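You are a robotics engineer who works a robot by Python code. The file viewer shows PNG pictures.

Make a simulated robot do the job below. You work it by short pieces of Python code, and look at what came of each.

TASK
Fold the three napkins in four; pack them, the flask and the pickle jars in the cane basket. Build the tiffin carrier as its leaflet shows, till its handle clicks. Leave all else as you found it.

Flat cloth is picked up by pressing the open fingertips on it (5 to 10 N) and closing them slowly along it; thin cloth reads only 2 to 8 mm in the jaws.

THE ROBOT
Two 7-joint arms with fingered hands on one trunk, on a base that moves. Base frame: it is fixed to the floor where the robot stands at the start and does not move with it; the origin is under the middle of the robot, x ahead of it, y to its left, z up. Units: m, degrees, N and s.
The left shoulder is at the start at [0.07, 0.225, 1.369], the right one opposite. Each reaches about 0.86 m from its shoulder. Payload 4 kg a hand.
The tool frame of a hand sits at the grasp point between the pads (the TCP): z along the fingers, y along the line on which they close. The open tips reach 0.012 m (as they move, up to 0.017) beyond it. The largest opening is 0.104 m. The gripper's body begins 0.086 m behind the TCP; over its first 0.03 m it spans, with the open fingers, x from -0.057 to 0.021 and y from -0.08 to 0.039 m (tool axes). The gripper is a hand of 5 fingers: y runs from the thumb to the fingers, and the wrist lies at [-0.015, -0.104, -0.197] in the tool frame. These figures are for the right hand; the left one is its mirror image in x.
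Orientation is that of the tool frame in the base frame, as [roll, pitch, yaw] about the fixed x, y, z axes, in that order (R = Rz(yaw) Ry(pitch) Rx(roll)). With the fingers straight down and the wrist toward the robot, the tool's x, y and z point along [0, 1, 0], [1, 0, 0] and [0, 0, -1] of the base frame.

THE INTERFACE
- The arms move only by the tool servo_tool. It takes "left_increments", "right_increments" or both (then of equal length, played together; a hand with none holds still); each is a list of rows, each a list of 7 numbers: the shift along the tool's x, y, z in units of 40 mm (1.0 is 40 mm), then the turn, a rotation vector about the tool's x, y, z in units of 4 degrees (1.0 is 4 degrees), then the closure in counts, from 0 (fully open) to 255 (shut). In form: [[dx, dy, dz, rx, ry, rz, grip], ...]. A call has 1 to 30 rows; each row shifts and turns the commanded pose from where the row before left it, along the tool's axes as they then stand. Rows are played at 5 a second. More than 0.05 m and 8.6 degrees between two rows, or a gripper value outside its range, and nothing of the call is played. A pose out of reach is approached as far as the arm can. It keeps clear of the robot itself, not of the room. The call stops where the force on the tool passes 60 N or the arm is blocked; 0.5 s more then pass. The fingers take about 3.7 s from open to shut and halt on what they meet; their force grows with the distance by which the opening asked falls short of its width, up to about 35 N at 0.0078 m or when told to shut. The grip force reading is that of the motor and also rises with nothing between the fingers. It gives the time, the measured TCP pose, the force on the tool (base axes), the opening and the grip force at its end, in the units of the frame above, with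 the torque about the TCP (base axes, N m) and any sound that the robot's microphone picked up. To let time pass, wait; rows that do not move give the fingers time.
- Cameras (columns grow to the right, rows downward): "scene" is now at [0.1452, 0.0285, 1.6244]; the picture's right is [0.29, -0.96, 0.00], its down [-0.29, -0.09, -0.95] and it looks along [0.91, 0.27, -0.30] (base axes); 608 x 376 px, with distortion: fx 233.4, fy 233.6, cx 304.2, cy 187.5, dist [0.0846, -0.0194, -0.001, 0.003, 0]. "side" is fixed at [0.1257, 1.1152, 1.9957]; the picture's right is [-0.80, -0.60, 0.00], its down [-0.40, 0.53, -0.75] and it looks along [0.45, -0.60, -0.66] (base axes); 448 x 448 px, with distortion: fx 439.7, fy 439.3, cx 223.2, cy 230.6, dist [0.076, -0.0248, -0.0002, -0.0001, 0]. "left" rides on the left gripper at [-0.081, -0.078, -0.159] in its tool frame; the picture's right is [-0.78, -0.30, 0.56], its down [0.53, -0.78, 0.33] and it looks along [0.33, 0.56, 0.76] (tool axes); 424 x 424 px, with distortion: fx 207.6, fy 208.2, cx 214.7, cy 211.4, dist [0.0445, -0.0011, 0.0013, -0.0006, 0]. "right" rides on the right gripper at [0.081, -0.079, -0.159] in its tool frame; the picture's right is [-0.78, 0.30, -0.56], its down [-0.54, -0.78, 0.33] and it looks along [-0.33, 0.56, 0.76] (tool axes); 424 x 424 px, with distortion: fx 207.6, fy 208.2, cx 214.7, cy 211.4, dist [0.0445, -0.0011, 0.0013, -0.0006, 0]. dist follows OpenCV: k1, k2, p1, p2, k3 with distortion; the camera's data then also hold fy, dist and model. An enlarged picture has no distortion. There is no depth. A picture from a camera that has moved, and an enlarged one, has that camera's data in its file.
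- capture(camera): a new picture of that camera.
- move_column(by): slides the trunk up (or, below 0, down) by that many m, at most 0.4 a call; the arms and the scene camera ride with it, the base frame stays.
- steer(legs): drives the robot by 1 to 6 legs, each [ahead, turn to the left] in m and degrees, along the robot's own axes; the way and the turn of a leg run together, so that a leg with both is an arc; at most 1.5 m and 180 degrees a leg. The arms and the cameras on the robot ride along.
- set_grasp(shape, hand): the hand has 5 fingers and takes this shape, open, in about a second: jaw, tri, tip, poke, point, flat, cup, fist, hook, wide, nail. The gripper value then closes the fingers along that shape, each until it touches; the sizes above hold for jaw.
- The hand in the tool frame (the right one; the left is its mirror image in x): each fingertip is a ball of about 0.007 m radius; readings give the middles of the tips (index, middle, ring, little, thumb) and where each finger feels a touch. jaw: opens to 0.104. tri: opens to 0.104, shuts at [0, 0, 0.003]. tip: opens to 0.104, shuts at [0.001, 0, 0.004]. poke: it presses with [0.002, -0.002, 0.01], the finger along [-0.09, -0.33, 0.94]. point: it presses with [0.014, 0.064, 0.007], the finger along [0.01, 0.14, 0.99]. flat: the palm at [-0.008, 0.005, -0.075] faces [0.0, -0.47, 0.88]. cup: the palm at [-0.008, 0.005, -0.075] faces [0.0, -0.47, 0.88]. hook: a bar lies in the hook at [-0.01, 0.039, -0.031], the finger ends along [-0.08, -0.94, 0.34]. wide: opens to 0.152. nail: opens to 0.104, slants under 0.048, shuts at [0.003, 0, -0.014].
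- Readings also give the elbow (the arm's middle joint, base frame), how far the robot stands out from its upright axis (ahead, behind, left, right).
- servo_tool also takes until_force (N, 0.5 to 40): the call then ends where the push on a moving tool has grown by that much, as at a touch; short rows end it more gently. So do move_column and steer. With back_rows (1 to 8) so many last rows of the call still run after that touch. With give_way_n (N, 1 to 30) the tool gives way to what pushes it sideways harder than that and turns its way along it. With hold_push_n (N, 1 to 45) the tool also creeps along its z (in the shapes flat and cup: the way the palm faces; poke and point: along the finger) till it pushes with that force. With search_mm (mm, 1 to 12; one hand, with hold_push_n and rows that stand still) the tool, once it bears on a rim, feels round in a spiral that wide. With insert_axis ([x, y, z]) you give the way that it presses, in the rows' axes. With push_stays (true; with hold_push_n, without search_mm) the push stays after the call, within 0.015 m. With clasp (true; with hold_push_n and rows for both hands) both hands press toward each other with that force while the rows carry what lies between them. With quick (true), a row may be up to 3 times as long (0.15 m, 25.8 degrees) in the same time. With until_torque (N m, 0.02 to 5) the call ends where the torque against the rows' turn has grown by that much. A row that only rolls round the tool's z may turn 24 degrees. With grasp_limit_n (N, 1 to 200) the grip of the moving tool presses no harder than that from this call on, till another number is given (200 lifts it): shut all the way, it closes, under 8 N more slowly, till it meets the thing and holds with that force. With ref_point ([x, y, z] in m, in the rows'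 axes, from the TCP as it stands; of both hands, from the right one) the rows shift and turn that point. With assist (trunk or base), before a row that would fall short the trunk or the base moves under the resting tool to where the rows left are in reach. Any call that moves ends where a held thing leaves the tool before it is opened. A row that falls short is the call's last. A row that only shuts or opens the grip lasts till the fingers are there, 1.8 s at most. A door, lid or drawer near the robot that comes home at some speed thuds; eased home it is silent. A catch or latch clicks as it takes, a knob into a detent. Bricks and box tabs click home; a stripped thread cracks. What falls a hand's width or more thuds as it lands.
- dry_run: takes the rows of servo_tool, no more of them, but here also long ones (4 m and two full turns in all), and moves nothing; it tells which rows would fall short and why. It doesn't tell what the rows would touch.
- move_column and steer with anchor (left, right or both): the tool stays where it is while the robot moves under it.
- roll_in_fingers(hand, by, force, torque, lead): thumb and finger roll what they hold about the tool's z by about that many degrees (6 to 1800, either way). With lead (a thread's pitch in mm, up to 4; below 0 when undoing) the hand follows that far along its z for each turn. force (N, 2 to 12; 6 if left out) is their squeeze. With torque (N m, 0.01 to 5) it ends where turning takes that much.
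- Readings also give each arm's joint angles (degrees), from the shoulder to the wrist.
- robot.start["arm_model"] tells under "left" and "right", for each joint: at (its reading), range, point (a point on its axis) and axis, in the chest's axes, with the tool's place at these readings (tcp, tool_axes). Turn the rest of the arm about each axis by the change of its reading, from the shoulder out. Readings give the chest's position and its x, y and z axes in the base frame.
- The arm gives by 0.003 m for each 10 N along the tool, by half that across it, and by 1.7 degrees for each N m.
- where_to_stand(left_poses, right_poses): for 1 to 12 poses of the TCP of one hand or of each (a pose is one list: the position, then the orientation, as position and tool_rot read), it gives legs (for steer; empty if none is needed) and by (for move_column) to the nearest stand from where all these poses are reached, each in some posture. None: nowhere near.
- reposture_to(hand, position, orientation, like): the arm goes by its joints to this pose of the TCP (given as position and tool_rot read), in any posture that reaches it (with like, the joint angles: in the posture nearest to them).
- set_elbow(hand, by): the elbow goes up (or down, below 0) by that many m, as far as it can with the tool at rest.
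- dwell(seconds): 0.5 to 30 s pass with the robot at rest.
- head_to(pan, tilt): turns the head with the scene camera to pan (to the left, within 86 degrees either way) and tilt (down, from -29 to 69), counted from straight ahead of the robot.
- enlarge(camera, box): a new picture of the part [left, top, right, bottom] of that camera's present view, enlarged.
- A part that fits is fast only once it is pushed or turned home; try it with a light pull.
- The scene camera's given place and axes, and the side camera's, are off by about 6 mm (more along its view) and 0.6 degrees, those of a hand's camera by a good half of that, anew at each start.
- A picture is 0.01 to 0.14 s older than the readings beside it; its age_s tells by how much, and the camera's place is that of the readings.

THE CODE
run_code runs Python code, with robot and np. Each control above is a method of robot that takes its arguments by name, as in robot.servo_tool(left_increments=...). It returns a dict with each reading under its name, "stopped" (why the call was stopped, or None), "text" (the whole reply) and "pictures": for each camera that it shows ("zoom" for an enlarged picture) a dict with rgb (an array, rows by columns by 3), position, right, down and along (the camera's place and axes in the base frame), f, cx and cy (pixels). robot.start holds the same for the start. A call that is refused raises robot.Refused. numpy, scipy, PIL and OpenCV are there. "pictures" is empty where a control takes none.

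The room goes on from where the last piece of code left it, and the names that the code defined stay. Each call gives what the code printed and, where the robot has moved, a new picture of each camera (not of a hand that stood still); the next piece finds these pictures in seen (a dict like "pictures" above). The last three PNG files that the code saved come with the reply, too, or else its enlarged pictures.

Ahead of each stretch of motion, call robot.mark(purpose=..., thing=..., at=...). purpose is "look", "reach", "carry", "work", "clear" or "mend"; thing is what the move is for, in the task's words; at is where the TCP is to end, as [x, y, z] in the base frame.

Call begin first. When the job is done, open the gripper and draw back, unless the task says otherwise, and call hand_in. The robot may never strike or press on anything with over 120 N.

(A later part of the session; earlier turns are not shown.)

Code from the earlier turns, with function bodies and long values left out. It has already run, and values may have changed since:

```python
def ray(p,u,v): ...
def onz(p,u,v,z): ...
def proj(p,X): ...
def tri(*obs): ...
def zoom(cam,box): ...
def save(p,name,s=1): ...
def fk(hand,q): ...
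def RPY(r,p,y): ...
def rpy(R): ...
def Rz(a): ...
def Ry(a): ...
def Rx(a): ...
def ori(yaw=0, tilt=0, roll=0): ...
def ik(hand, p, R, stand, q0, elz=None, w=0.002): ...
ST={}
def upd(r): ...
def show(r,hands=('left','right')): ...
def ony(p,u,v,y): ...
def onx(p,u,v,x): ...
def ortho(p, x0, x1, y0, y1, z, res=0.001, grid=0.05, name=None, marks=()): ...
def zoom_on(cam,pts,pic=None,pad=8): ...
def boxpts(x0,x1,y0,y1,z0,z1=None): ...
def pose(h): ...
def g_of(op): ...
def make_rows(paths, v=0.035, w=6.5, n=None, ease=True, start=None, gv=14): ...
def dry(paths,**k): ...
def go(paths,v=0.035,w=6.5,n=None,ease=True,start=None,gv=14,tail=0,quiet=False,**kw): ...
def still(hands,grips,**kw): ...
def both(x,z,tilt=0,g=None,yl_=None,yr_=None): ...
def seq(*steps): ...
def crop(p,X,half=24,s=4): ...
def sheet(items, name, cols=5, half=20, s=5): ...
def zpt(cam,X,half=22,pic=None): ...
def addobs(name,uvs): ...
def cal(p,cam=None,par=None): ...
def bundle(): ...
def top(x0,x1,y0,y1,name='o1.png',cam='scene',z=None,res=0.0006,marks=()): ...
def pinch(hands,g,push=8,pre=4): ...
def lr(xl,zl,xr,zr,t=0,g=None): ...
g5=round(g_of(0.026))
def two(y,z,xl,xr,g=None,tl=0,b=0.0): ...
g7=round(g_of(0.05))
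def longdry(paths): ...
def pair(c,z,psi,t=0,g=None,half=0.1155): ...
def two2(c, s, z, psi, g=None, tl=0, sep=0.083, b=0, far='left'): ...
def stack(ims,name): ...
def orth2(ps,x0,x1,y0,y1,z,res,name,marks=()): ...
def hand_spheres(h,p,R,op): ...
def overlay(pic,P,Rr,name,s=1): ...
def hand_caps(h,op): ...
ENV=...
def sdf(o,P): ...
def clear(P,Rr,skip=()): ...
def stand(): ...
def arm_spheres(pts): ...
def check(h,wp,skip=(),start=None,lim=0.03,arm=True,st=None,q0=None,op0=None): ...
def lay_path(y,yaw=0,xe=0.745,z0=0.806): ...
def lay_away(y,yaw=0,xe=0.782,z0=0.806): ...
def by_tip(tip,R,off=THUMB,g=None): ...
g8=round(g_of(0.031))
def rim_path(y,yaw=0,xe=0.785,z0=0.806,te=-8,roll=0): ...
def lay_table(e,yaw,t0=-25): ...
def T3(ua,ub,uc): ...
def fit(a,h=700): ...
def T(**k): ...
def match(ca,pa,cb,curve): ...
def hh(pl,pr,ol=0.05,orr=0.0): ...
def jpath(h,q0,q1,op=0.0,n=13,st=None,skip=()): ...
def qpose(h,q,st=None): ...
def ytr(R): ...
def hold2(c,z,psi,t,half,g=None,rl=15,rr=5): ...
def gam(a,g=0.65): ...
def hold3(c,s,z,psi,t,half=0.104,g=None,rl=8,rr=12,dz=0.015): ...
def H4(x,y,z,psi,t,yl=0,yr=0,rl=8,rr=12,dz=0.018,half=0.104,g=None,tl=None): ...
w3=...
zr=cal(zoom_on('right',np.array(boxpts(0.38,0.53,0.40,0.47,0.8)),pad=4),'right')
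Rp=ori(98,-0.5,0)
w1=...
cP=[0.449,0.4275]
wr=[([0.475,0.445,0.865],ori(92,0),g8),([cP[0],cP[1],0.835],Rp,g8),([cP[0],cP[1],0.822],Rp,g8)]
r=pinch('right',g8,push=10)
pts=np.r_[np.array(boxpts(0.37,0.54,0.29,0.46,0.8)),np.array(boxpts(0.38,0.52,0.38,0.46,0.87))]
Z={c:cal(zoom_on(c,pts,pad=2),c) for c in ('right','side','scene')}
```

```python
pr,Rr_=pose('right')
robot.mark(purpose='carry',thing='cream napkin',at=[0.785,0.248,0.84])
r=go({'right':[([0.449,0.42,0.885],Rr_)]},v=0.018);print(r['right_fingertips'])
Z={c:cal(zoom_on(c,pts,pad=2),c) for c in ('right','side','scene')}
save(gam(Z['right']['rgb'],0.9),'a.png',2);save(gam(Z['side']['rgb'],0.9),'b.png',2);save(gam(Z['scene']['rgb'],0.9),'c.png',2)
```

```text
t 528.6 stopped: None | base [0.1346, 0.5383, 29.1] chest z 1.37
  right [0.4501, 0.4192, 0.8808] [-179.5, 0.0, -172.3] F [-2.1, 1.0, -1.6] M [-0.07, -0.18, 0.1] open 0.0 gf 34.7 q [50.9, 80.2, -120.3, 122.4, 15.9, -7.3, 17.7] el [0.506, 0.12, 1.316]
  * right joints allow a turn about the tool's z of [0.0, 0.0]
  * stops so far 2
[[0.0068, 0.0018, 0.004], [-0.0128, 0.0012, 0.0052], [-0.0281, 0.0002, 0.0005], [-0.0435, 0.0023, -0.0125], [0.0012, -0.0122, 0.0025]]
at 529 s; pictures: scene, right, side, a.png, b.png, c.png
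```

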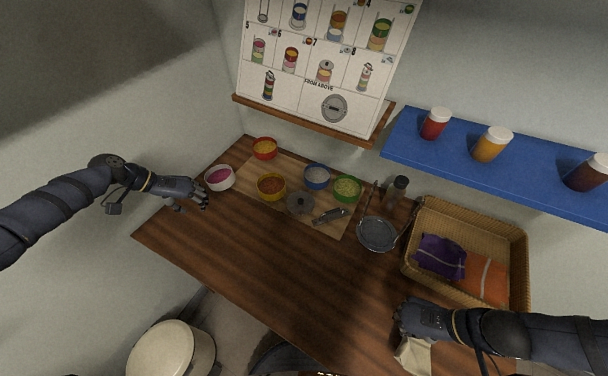

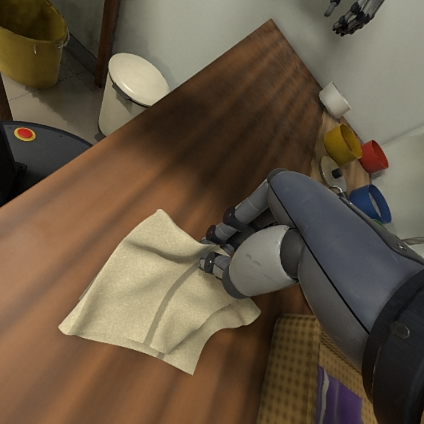

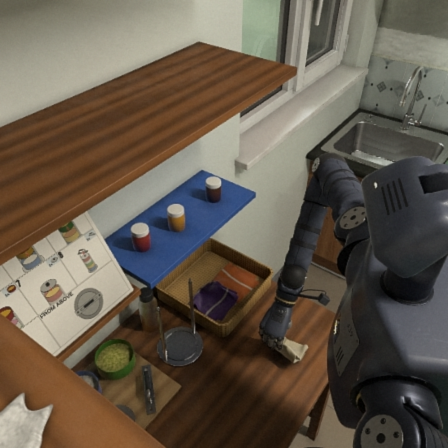

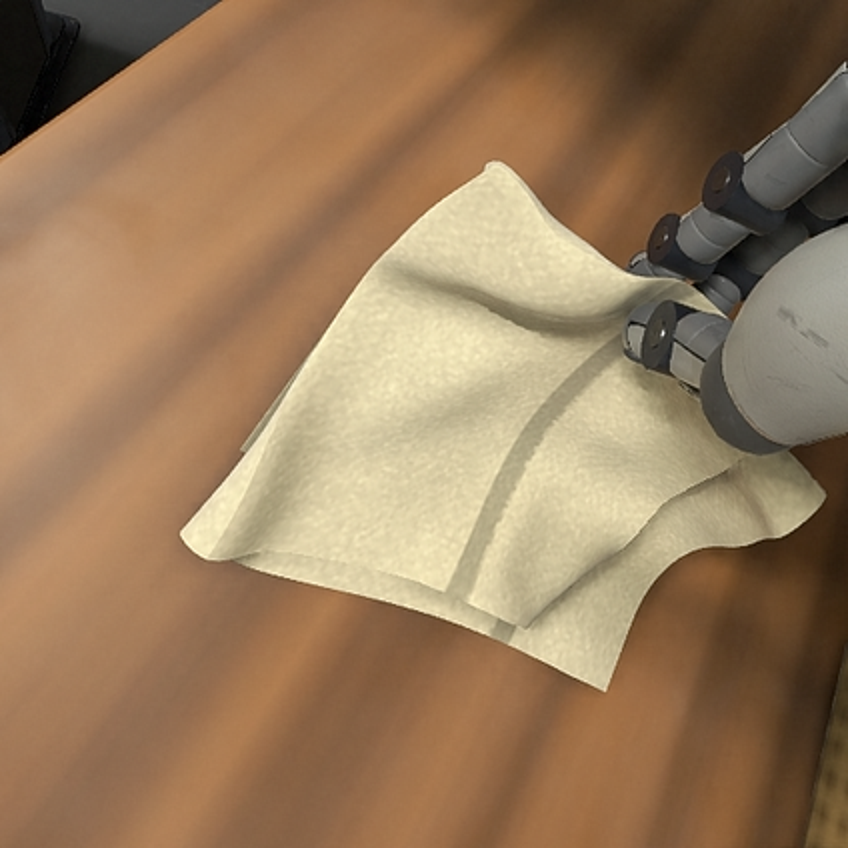

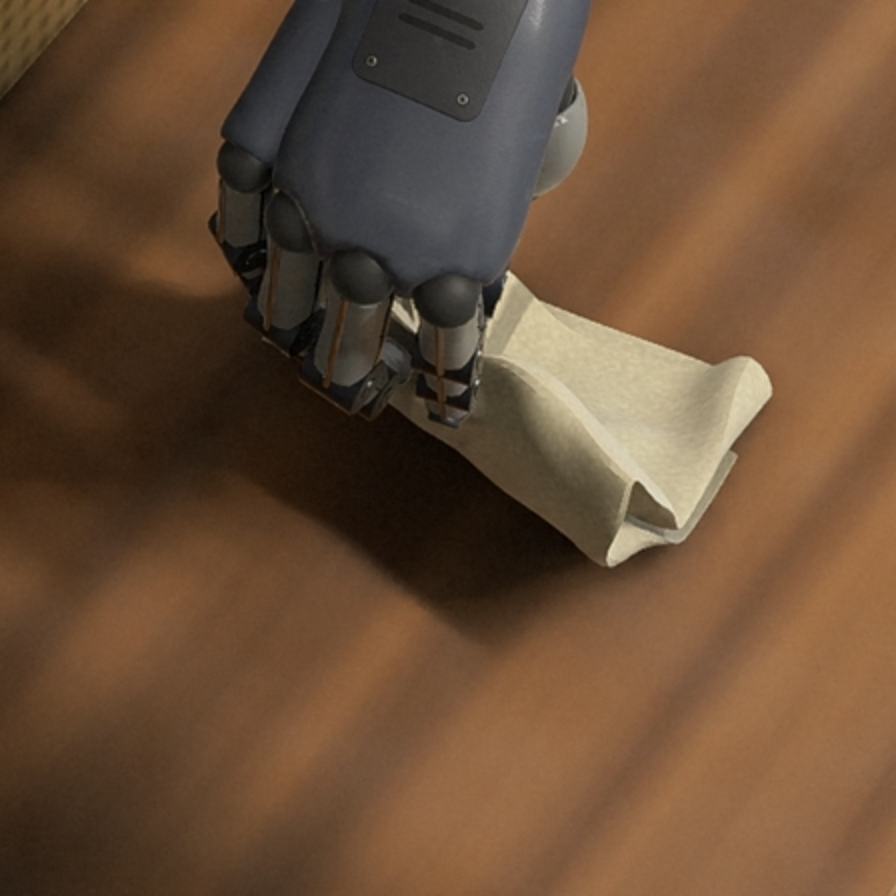

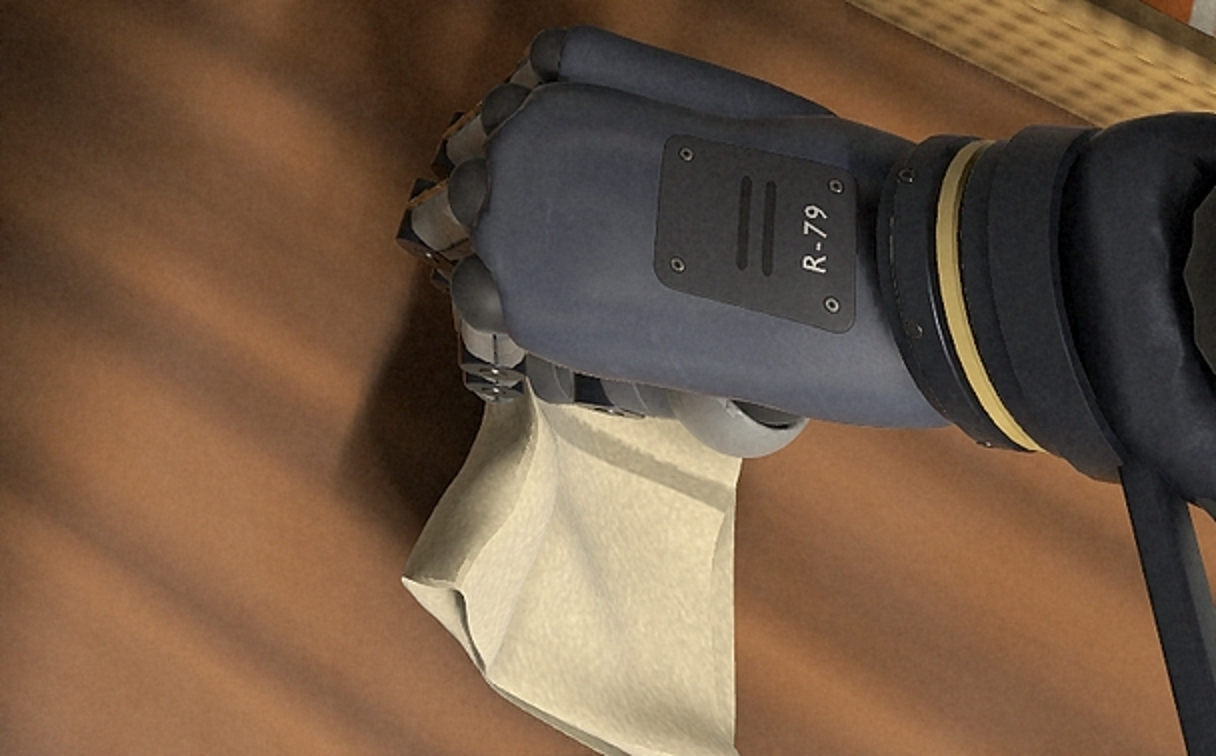

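```python
yb=0.25
w1=[([0.455,0.41,0.935],ori(92,2)),([0.48,0.385,0.962],ori(75,5)),([0.54,0.30,0.965],ori(38,8,2)),([0.572,yb+0.003,0.96],ori(10,6,4))]
w2=rim_path(yb,9,roll=4,z0=0.816,xe=0.787,te=-6)
check('right',w1+w2,lim=0.035,skip=('table',))
r=dry({'right':w1+w2},v=0.03)
if 'every row' in r['text']:
    r=go({'right':w1},v=0.028,w=6);print(r['right_fingertips'][4])
    pts=np.r_[np.array(boxpts(0.51,0.63,0.16,0.33,0.82)),np.array(boxpts(0.51,0.63,0.16,0.33,0.97))]
    Z={c:cal(zoom_on(c,pts,pad=2),c) for c in ('right','side')}
    save(gam(Z['right']['rgb'],0.9),'a.png',2);save(gam(Z['side']['rgb'],0.9),'b.png',2)
```

```text
{'bkfloor': (0.02, [0.787, 0.25, 0.838]), 'arm:blue': (0.031, [0.749, 0.25, 0.885])} ik miss 0.058 q [ 169.  146. -146.   74.   58.  -56.  -24.]
26 rows: every row is in reach
right fingertips at the last pose, as now bent (base frame): [[0.788, 0.258, 0.834], [0.79, 0.239, 0.833], [0.792, 0.223, 0.835], [0.797, 0.208, 0.846], [0.775, 0.25, 0.837]]
t 532.8 stopped: None | base [0.1346, 0.5383, 29.1] chest z 1.3698
  right [0.5718, 0.2528, 0.9594] [174.2, -4.1, 99.9] F [-0.6, 0.7, -0.2] M [-0.05, -0.03, 0.06] open 0.0 gf 34.3 q [107.4, 141.0, -145.3, 127.0, 24.2, -27.0, 41.3] el [0.207, 0.074, 1.279]
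  * right joints allow a turn about the tool's z of [10.0, -290.0]
  * stops so far 2
[0.001, -0.0105, 0.0018]
at 533 s; pictures: scene, right, side, a.png, b.png
```

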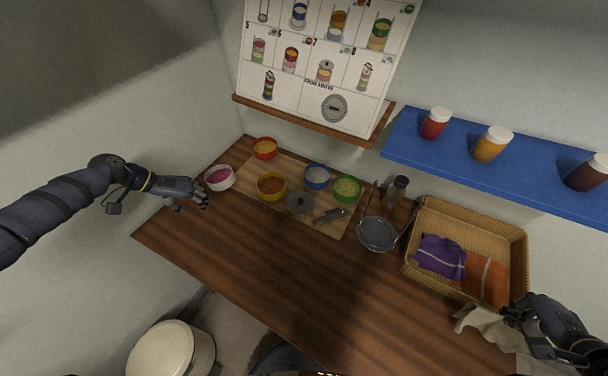

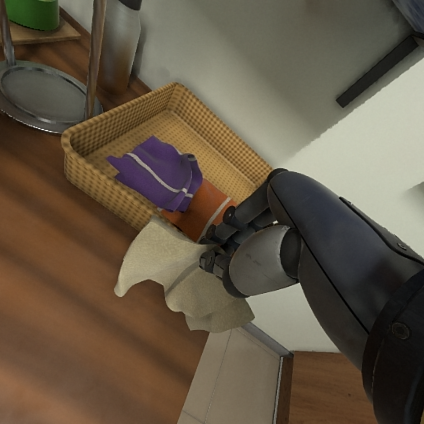

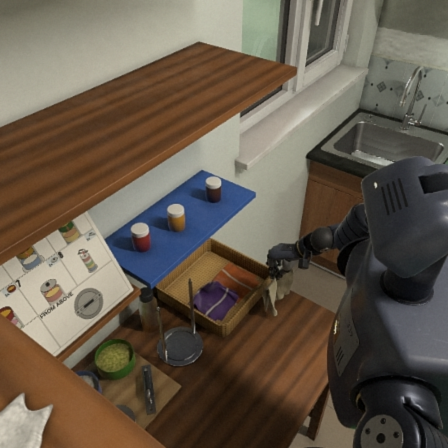

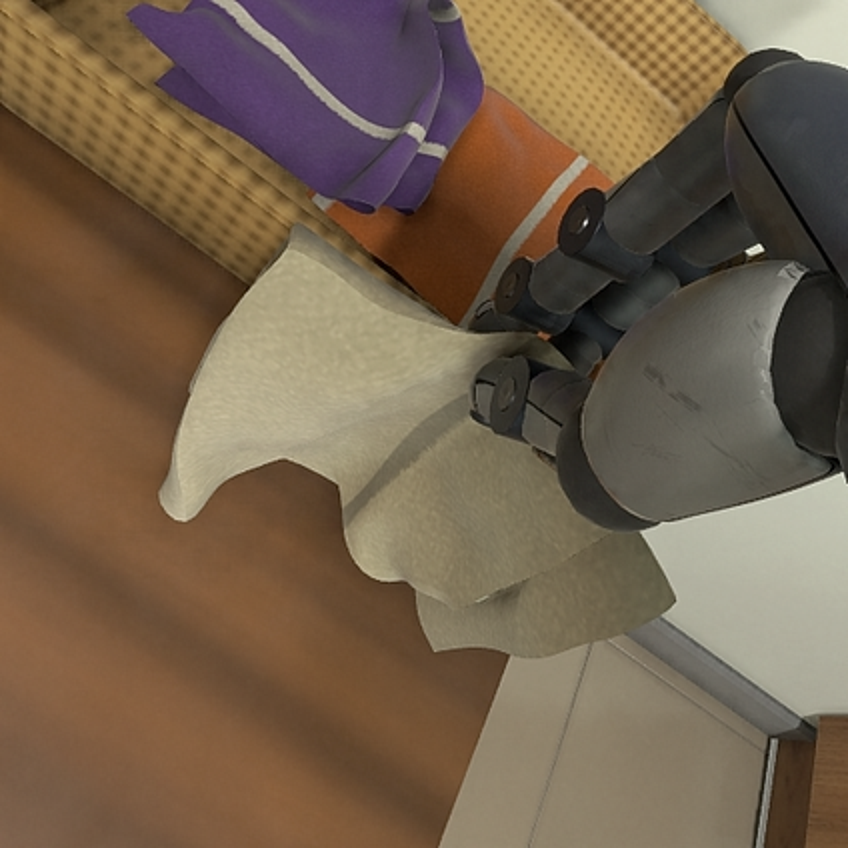

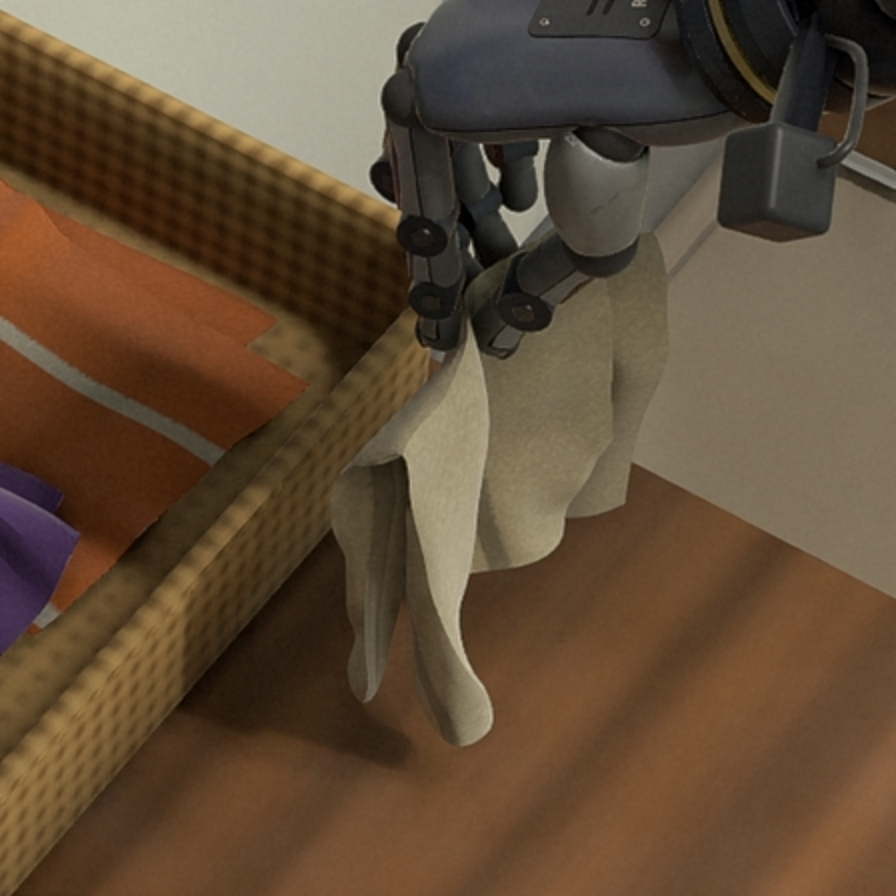

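```python
check('right',w2,lim=0.035,skip=('table',))
r=dry({'right':w2},v=0.02)
if 'every row' in r['text']:
    r=go({'right':w2[:5]},v=0.02)
    pts=np.r_[np.array(boxpts(0.62,0.83,0.15,0.36,0.81)),np.array(boxpts(0.62,0.8,0.15,0.36,0.88))]
    Z={c:cal(zoom_on(c,pts,pad=2),c) for c in ('right','scene','side')}
    save(gam(Z['right']['rgb'],0.8),'a.png',2);save(gam(Z['side']['rgb'],0.8),'b.png',2);save(gam(Z['scene']['rgb'],0.8),'c.png',2)
```

```text
{'bkfloor': (0.02, [0.787, 0.25, 0.838]), 'arm:blue': (0.03, [0.75, 0.25, 0.883])} ik miss 0.0579 q [ 169.  146. -146.   74.   58.  -56.  -24.]
15 rows: every row is in reach
right fingertips at the last pose, as now bent (base frame): [[0.789, 0.258, 0.835], [0.79, 0.239, 0.834], [0.792, 0.223, 0.836], [0.798, 0.208, 0.848], [0.777, 0.25, 0.838]]
t 539.4 stopped: None | base [0.1346, 0.5383, 29.1] chest z 1.3709
  right [0.7584, 0.2507, 0.8742] [-176.9, -4.0, 99.0] F [0.2, 1.9, -0.4] M [-0.41, 0.06, 0.01] open 0.0 gf 35.0 q [43.8, 81.6, -96.0, 84.8, 23.1, -12.1, 86.6] el [0.503, 0.117, 1.321]
  * right joints allow a turn about the tool's z of [170.0, -10.0]
  * stops so far 2
at 539 s; pictures: scene, right, side, a.png, b.png, c.png
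```

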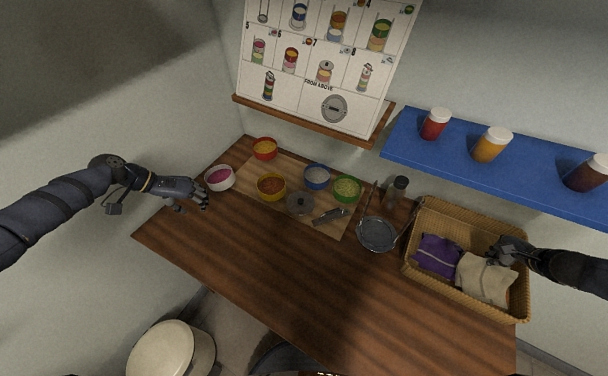

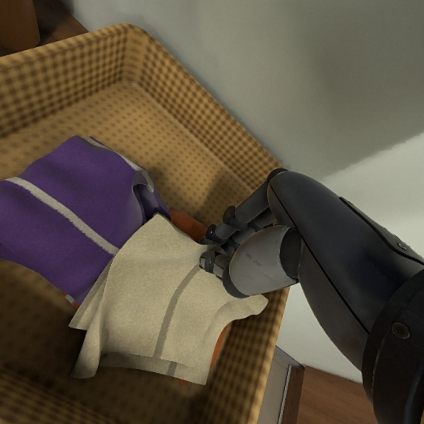

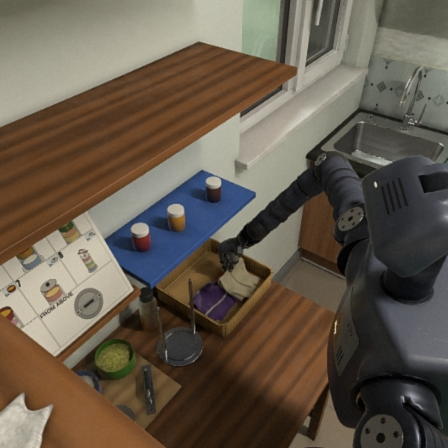

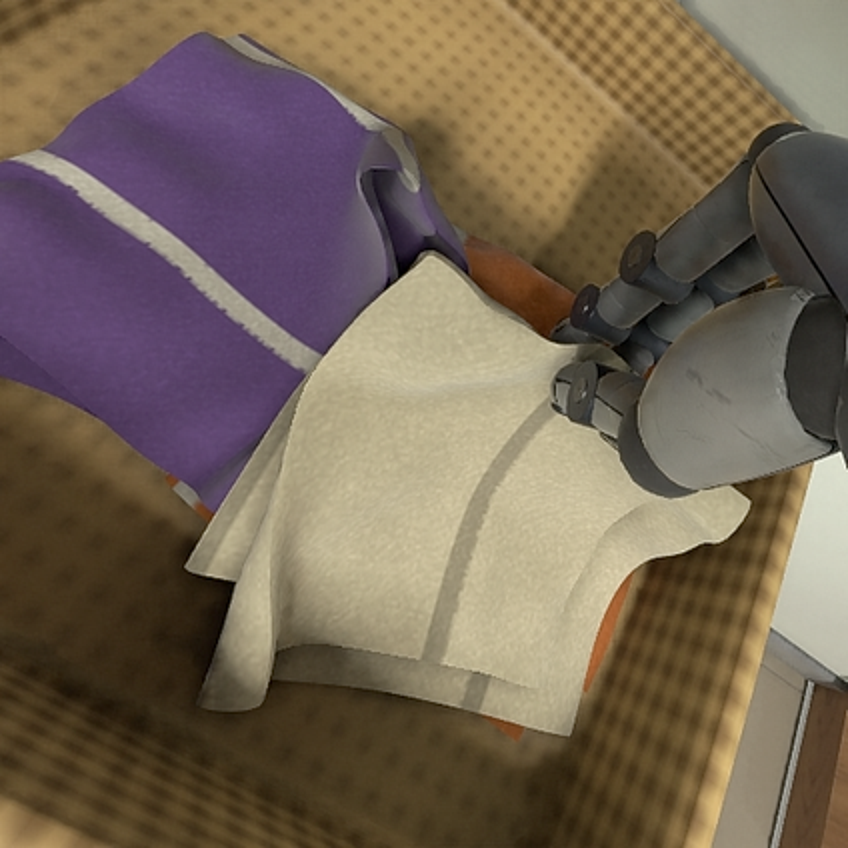

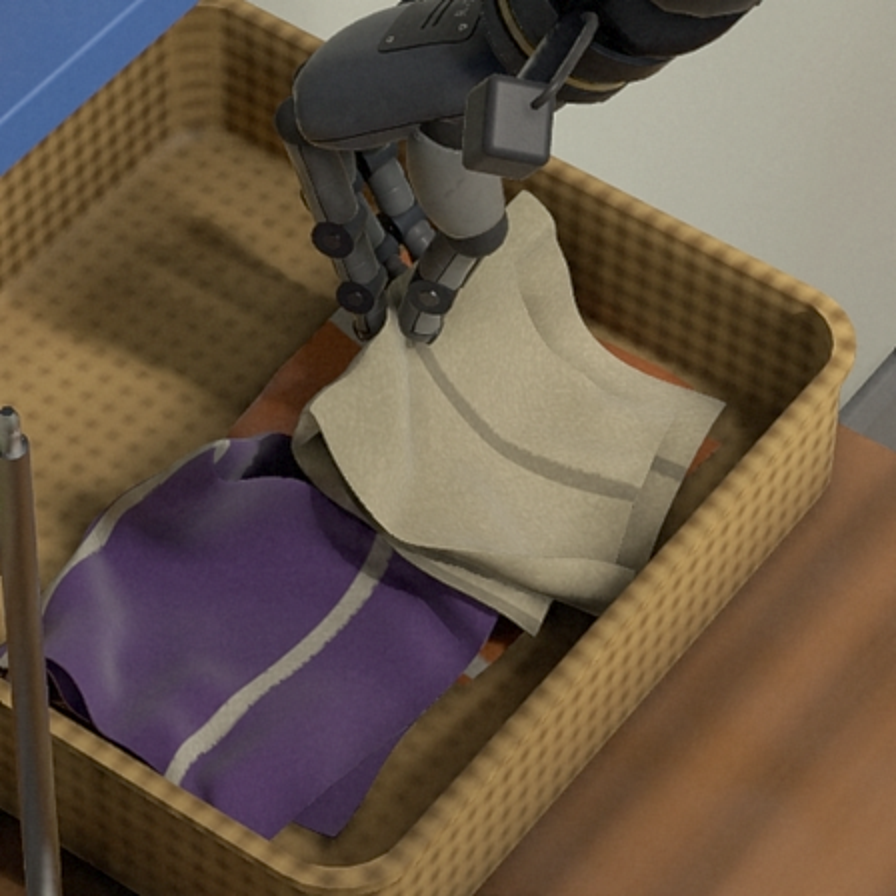

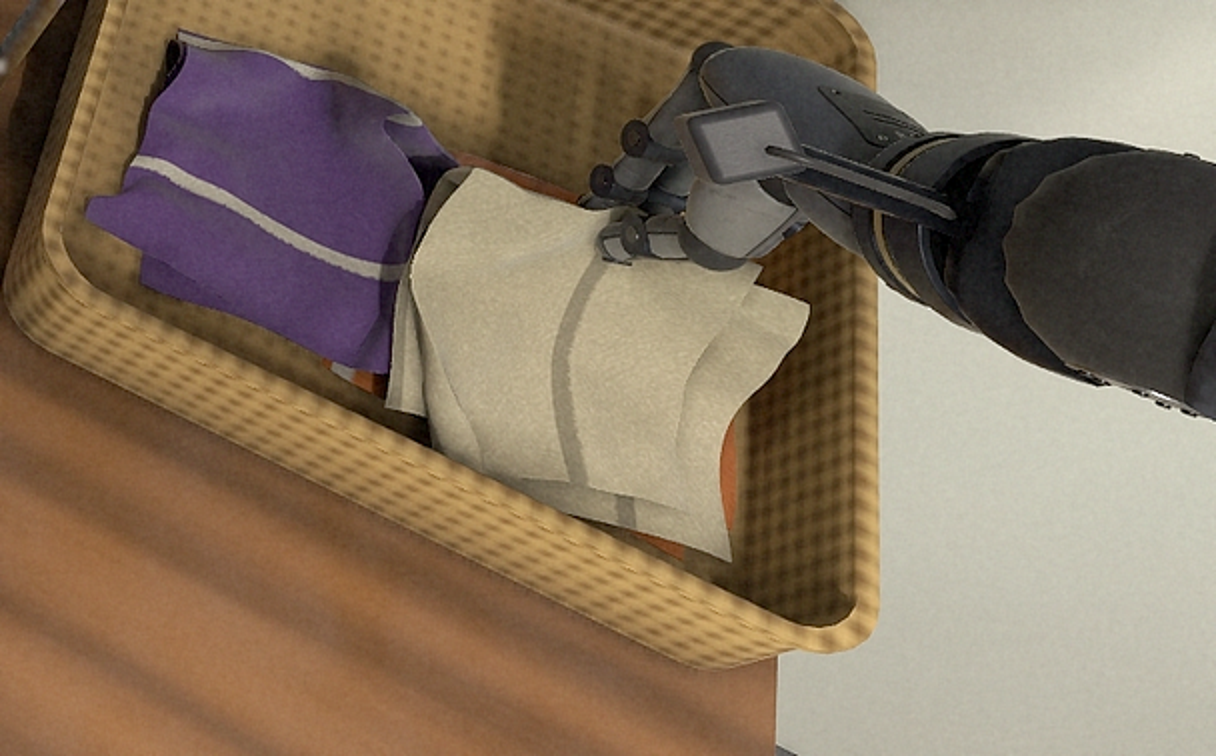

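```python
w3=[([0.776,0.251,0.852],ori(9,-5,4)),([0.788,0.252,0.838],ori(9,-6,4))]
w4=[([0.794,0.252,0.840],ori(9,-6,4),g5),([0.795,0.253,0.868],ori(8,-3,6),g8),([0.785,0.275,0.905],ori(2,0,30),g7)]
check('right',w3+w4,lim=0.035,skip=('table',));r=dry({'right':w3+w4},v=0.02)
if 'every row' in r['text']:
    go({'right':w3},v=0.012,quiet=True)
    robot.mark(purpose='clear',thing='cream napkin',at=w4[-1][0])
    go({'right':w4[:1]},v=0.01,gv=20,quiet=True,ease=False)
    r=go({'right':w4[1:]},v=0.025)
    pz=top(0.62,0.92,0.15,0.47,res=0.0005,z=0.815)
    fp=np.array([[0.845,0.52,0.80],[0.845,0.59,0.80],[0.845,0.52,0.975],[0.845,0.59,0.975],[0.81,0.554,0.8],[0.88,0.554,0.975]])
    Z={c:cal(zoom_on(c,fp,pad=3),c) for c in ('right','side','scene')}
    save(gam(Z['right']['rgb'],0.8),'a.png',2);save(np.hstack([fit(gam(Z['side']['rgb'],0.8),756),fit(gam(Z['scene']['rgb'],0.8),756)]),'b.png')
```

```text
{'blue': (0.03, [0.793, 0.26, 0.893]), 'bkfloor': (0.019, [0.791, 0.252, 0.838]), 'arm:blue': (0.01, [0.795, 0.255, 0.881])} ik miss 0.0 q [  55.   81. -112.   75.   54.   16.   80.]
15 rows: every row is in reach
right fingertips at the last pose, as now bent (base frame): [[0.788, 0.283, 0.905], [0.787, 0.267, 0.895], [0.786, 0.251, 0.89], [0.789, 0.232, 0.894], [0.774, 0.276, 0.903]]
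t 544.2 stopped: None | base [0.1346, 0.5383, 29.1] chest z 1.3713
  right [0.7847, 0.2745, 0.9053] [-180.0, -30.3, 91.5] F [-0.2, 1.1, -1.4] M [0.03, 0.07, -0.07] open 0.0483 gf 0.1 q [64.2, 79.7, -123.9, 75.2, 60.7, 18.2, 75.4] el [0.517, 0.127, 1.329]
  * right joints allow a turn about the tool's z of [10.0, -60.0]
  * stops so far 2
at 544 s; pictures: scene, right, side, o1.png, a.png, b.png
```

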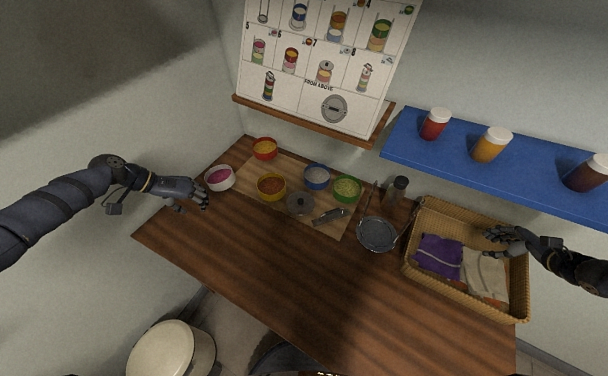

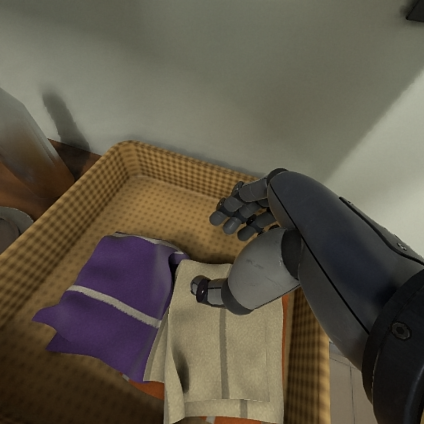

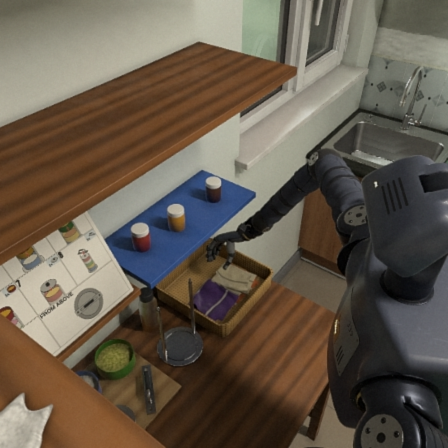

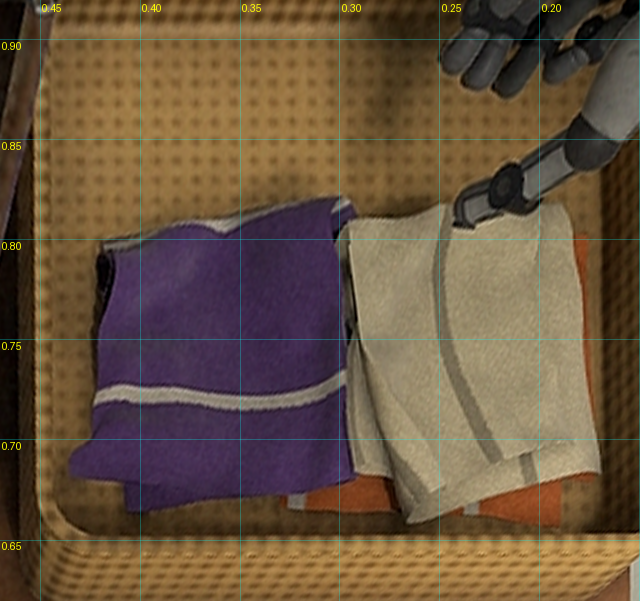

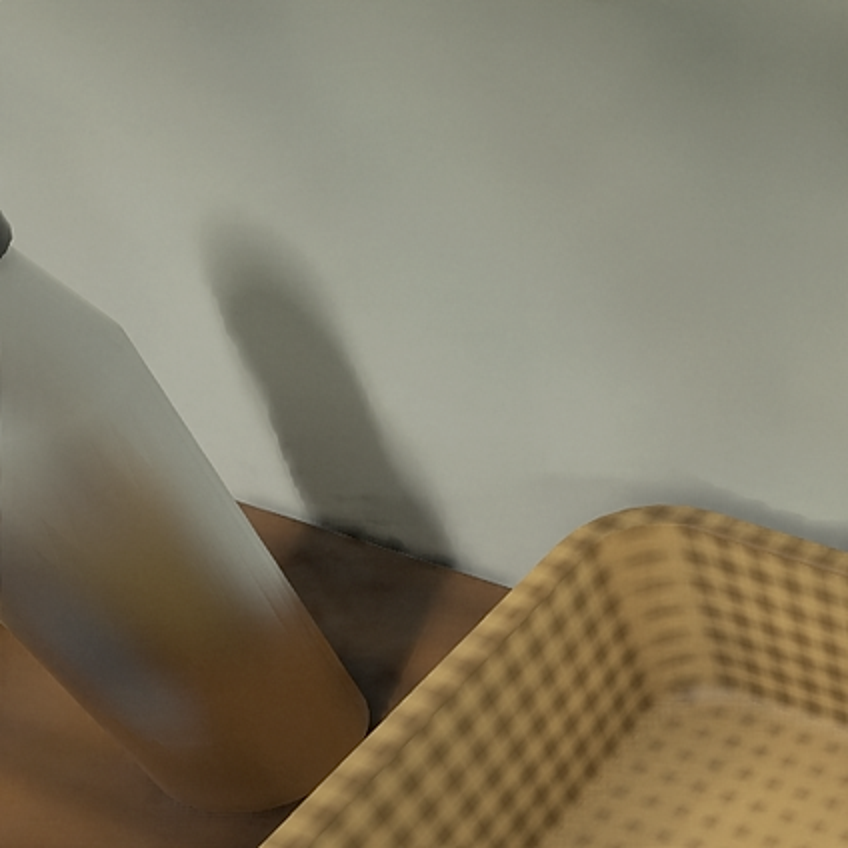

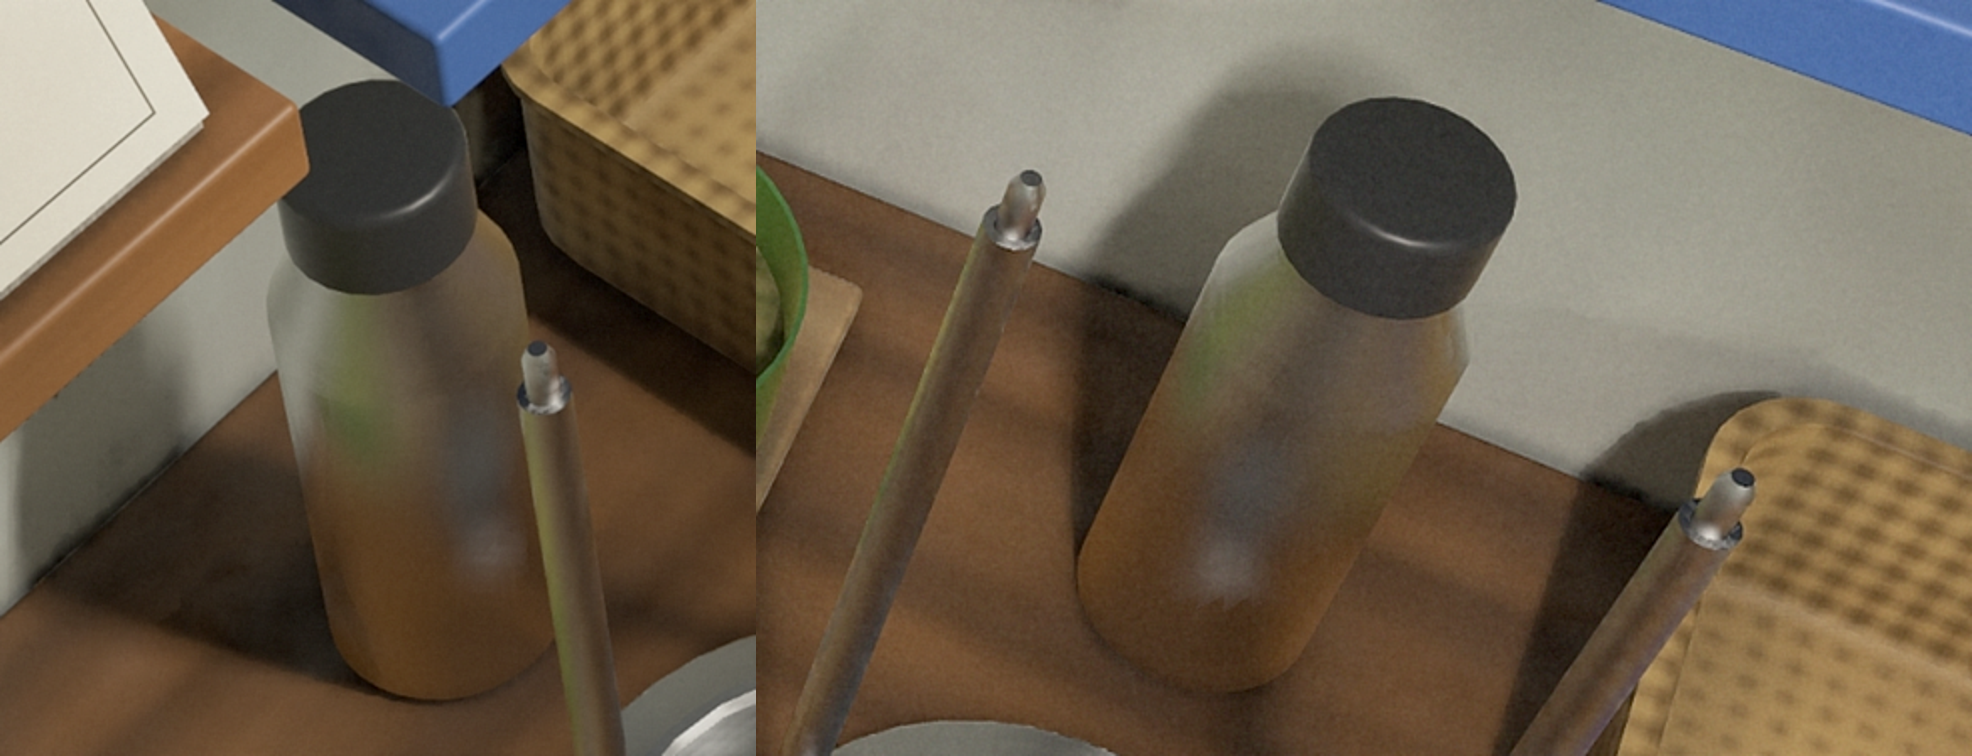

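```python
Zf=Z
pts=np.array(boxpts(0.65,0.83,0.16,0.33,0.82))
Z={c:cal(zoom_on(c,pts,pad=4),c) for c in ('right','scene','side')}
save(gam(Z['right']['rgb'],0.8),'a.png',2);save(gam(Z['side']['rgb'],0.8),'b.png',2);save(gam(Z['scene']['rgb'],0.8),'c.png',2)
s1=756/448;s2=2.0
print('cap top',tri((Zf['side'],372/s1,153/s1),(Zf['scene'],(1412-756)/s2,172/s2)))
def tang(p,u,v,c):
    # point of the ray nearest to the vertical axis through c -> radius, z
    o,w=ray(p,u,v);t=-((o[:2]-c)@w[:2])/(w[:2]@w[:2]);q=o+t*w;return round(float(np.linalg.norm(q[:2]-c)),4),round(float(q[2]),4)
c=np.array([0.845,0.554])
print('shoulder',tang(Zf['right'],123/2,328/2,c),'neck',tang(Zf['right'],8/2,250/2,c),'bottom',tang(Zf['right'],369/2,718/2,c),'left',tang(Zf['right'],40/2,668/2,c))
print([tang(Zf['scene'],(u-756)/2,v/2,c) for u,v in((1221,255),(1468,362),(1080,565),(1295,660),(1310,150),(1516,200))])
print([tang(Zf['side'],u/s1,v/s1,c) for u,v in((267,305),(526,285),(330,640))])
```

```text
cap top (array([0.8431, 0.5548, 0.9711]), [0.0001, 0.0001])
shoulder (0.0305, 0.9213) neck (0.0206, 0.9408) bottom (0.0275, 0.7935) left (0.0287, 0.8533)
[(0.0288, 0.922), (0.0282, 0.9235), (0.0278, 0.795), (0.0281, 0.7989), (0.0214, 0.9635), (0.0204, 0.9745)]
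[(0.0286, 0.9262), (0.0297, 0.9147), (0.0298, 0.8001)]
at 544 s; pictures: a.png, b.png, c.png
```

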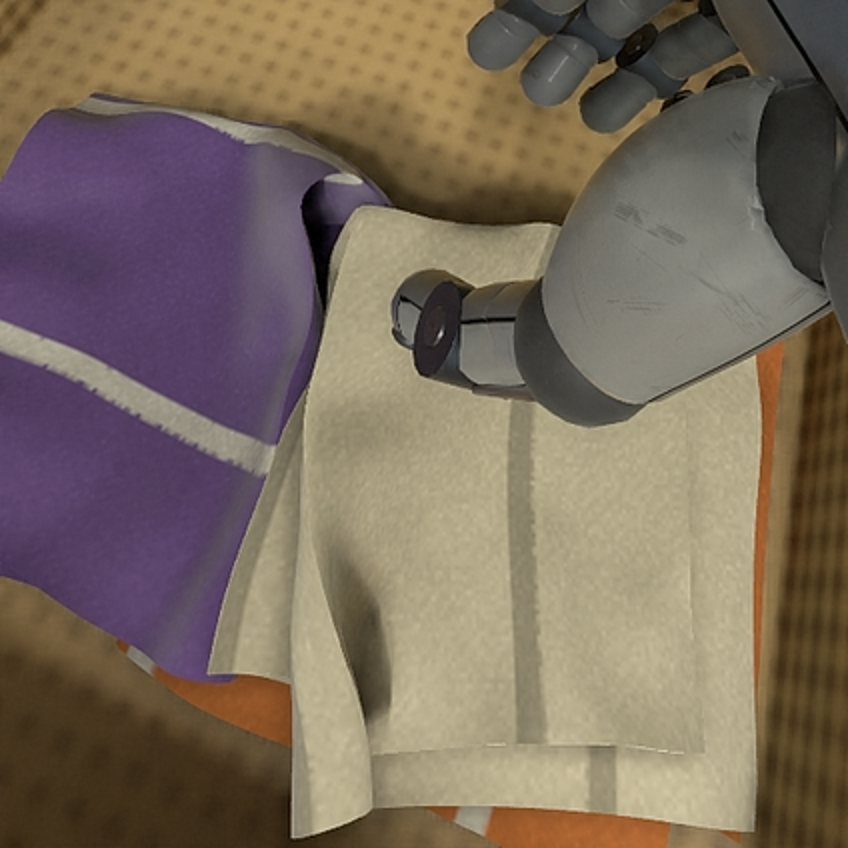

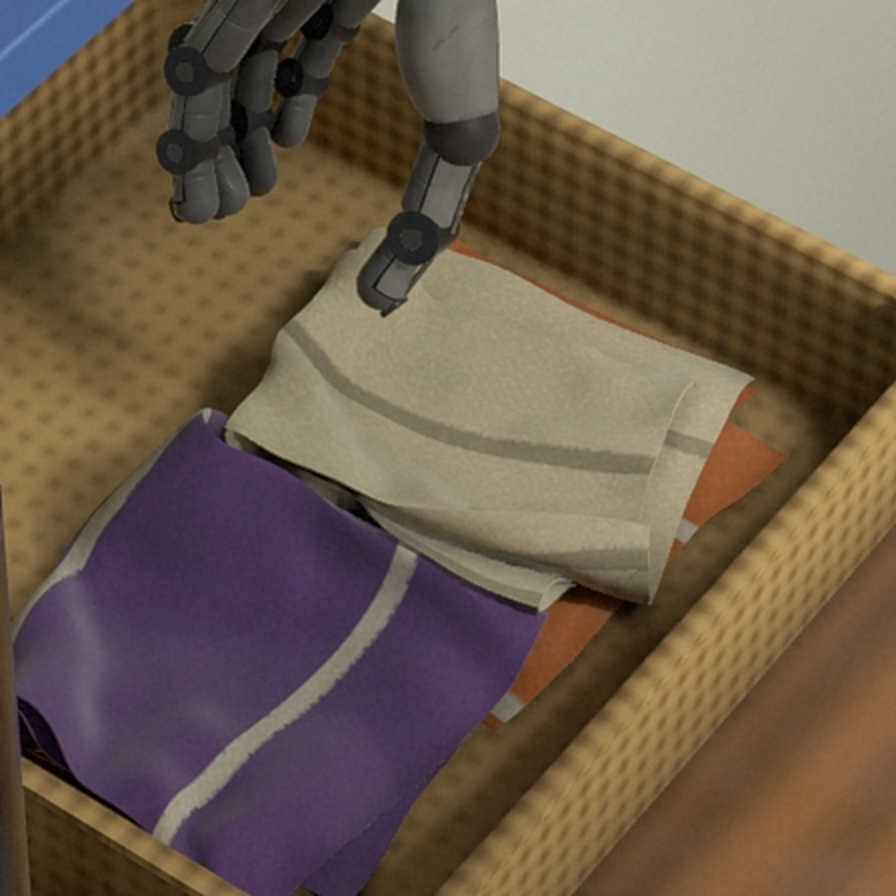

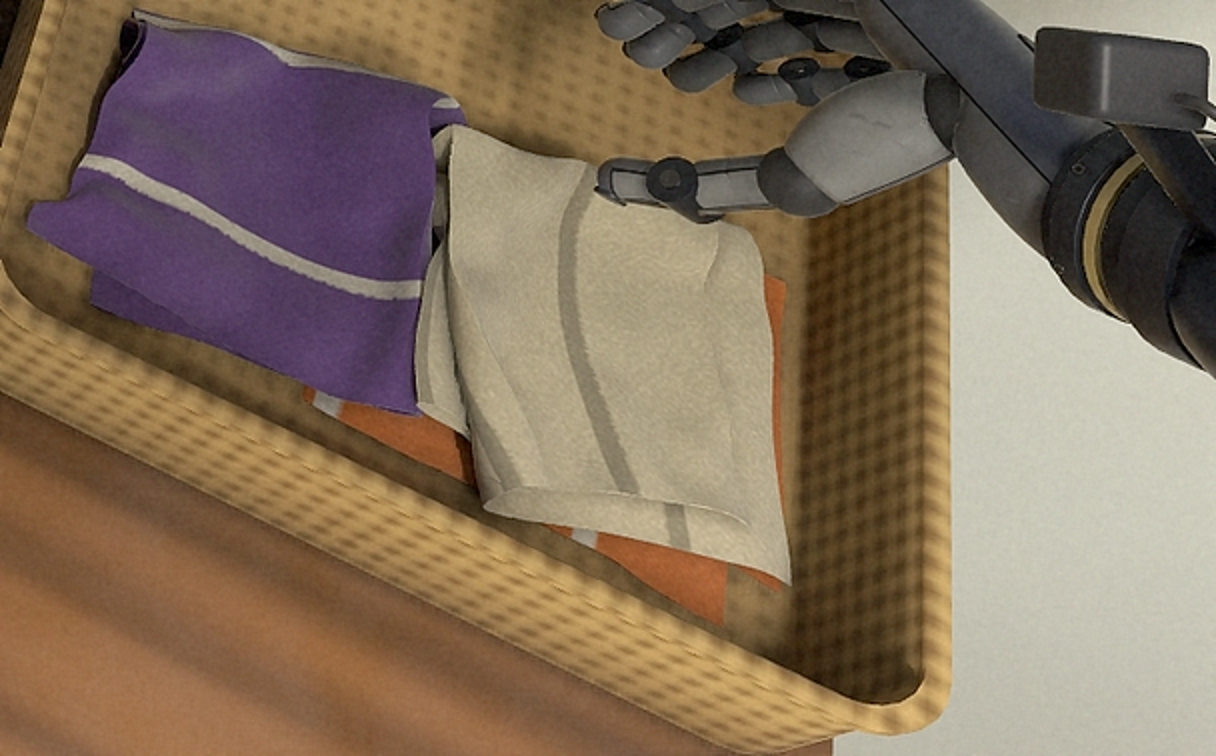

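```python
ENV['flask']=('c',[0.8435,0.5545],0.0287,0.8,0.971)
ENV['nap']=('b',[0.66,0.17,0.8],[0.82,0.43,0.838])
p,R=pose('right');q=np.array(ST['right_joint angles']);QS={}
for elz in (1.3,1.26,1.22,1.18,1.14,1.10,1.07):
    for k in range(3): q,e,er,pts=ik('right',p,R,stand(),q,elz=elz)
    QS[elz]=q;print(elz,q.round(0),round(e,4),pts[3].round(2),min(clear(*arm_spheres(pts)).items(),key=lambda a:a[1]))
Rf=ori(-12,0,70);cf=np.array([0.8435,0.5545,0.908]);cb=np.array([0.860,0.410,0.913]);go_=g_of(0.08)
wa=[([0.81,0.40,0.93],ori(-10,0,62),go_),(cf-0.07*Rf[:,2],Rf,go_),(cf,Rf,go_)]
wb=[(cf+[0,0,0.05],Rf),(cf+[0.002,-0.03,0.074],Rf),(cb+[0,0.01,0.069],Rf),(cb+[0,0,0.04],Rf),(cb,Rf)]
for elz in (1.22,1.14,1.10):
    check('right',wa+wb,q0=QS[elz],skip=('flask','table'),lim=0.045)
```

```text
1.3 [  59.   80. -118.   75.   58.   17.   77.] 0.0 [0.51 0.12 1.33] ('blue', 0.028160515779749172)
1.26 [  49.   81. -105.   75.   52.   16.   81.] 0.0 [0.51 0.12 1.32] ('blue', 0.029504384227125584)
1.22 [ 35.  81. -88.  75.  43.  14.  87.] 0.0 [0.5  0.11 1.31] ('blue', 0.031293309360069015)
1.18 [ 15.  80. -65.  75.  27.  12.  99.] 0.0 [0.49 0.11 1.3 ] ('blue', 0.03378106261496761)
1.14 [ -4.  77. -39.  75.  -4.  11. 125.] 0.0001 [0.47 0.1  1.29] ('blue', 0.03764869743619229)
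1.1 [-20.  63.  -3.  75. -69.  21. 171.] 0.0001 [0.42 0.1  1.22] ('blue', 0.04419595214840553)
1.07 [-20.  63.  -3.  75. -70.  22. 171.] 0.0002 [0.42 0.1  1.22] ('blue', 0.04436559147473162)
{'wall': (0.033, [0.86, 0.41, 0.913]), 'blue': (0.01, [0.859, 0.432, 0.982]), 'bkB': (0.007, [0.86, 0.41, 0.913]), 'bkL': (0.016, [0.844, 0.554, 0.908]), 'rodR': (0.022, [0.844, 0.554, 0.908]), 'arm:blue': (0.032, [0.859, 0.432, 0.982])} ik miss 0.0 q [ 32.  57. -82.  52.  62.  38.  97.]
{'wall': (0.033, [0.86, 0.41, 0.913]), 'blue': (0.01, [0.859, 0.432, 0.982]), 'bkB': (0.007, [0.86, 0.41, 0.913]), 'bkL': (0.016, [0.844, 0.554, 0.908]), 'rodR': (0.022, [0.844, 0.554, 0.908]), 'arm:blue': (0.04, [0.786, 0.281, 0.908])} ik miss 0.0 q [ 10.  48. -29.  52.   5.  29. 123.]
{'wall': (0.033, [0.86, 0.41, 0.913]), 'blue': (0.01, [0.859, 0.432, 0.982]), 'bkB': (0.007, [0.86, 0.41, 0.913]), 'bkL': (0.016, [0.844, 0.554, 0.908]), 'rodR': (0.022, [0.844, 0.554, 0.908])} ik miss 0.0 q [  6.  35.   2.  52. -44.  33. 148.]
at 544 s; pictures: none, as the robot has not moved
```

```python
ap=Rz(-12)@np.array([0,1,0]);cf=np.array([0.8435,0.5545,0.909])+0.003*ap
wa=[([0.805,0.39,0.925],ori(-10,0,62),g_of(0.07)),(cf-0.06*ap+[0,0,0.008],Rf,go_)]
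check('right',wa+[(cf,Rf,go_)],skip=('table',),lim=0.035)
r=dry({'right':wa+[(cf,Rf,go_)]},v=0.03)
if 'every row' in r['text']:
    robot.mark(purpose='reach',thing='flask',at=cf.tolist())
    r=go({'right':wa},v=0.03)
    zr=cal(zoom_on('right',fp,pad=25),'right');save(gam(zr['rgb'],0.8),'a.png',2)
    print((2*proj(zr,[[0.8435,0.5545,0.971],[0.8435,0.5545,0.922]])).round())
```

```text
{'blue': (0.033, [0.791, 0.316, 0.918]), 'bkB': (0.027, [0.838, 0.526, 0.914]), 'bkL': (0.01, [0.831, 0.498, 0.917]), 'rodR': (0.019, [0.844, 0.557, 0.909]), 'flask': (0.01, [0.842, 0.547, 0.911]), 'arm:blue': (0.029, [0.785, 0.281, 0.908])} ik miss 0.0 q [  50.   47. -109.   61.  103.   39.   67.]
13 rows: every row is in reach
right fingertips at the last pose, as now bent (base frame): [[0.876, 0.557, 0.913], [0.875, 0.551, 0.897], [0.873, 0.543, 0.882], [0.871, 0.525, 0.873], [0.813, 0.567, 0.907]]
t 546.9 stopped: None | base [0.1346, 0.5383, 29.1] chest z 1.3701
  right [0.8307, 0.4994, 0.9167] [-179.1, -70.1, 77.4] F [-0.4, -0.8, -0.9] M [0.03, -0.01, 0.02] open 0.0799 gf 0.0 q [49.9, 54.9, -110.3, 66.7, 97.9, 42.1, 71.2] el [0.564, 0.225, 1.233]
  * right joints allow a turn about the tool's z of [130.0, -50.0]
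  * stops so far 2
[[212. 273.]
 [373. 396.]]
at 547 s; pictures: scene, right, side, a.png
```

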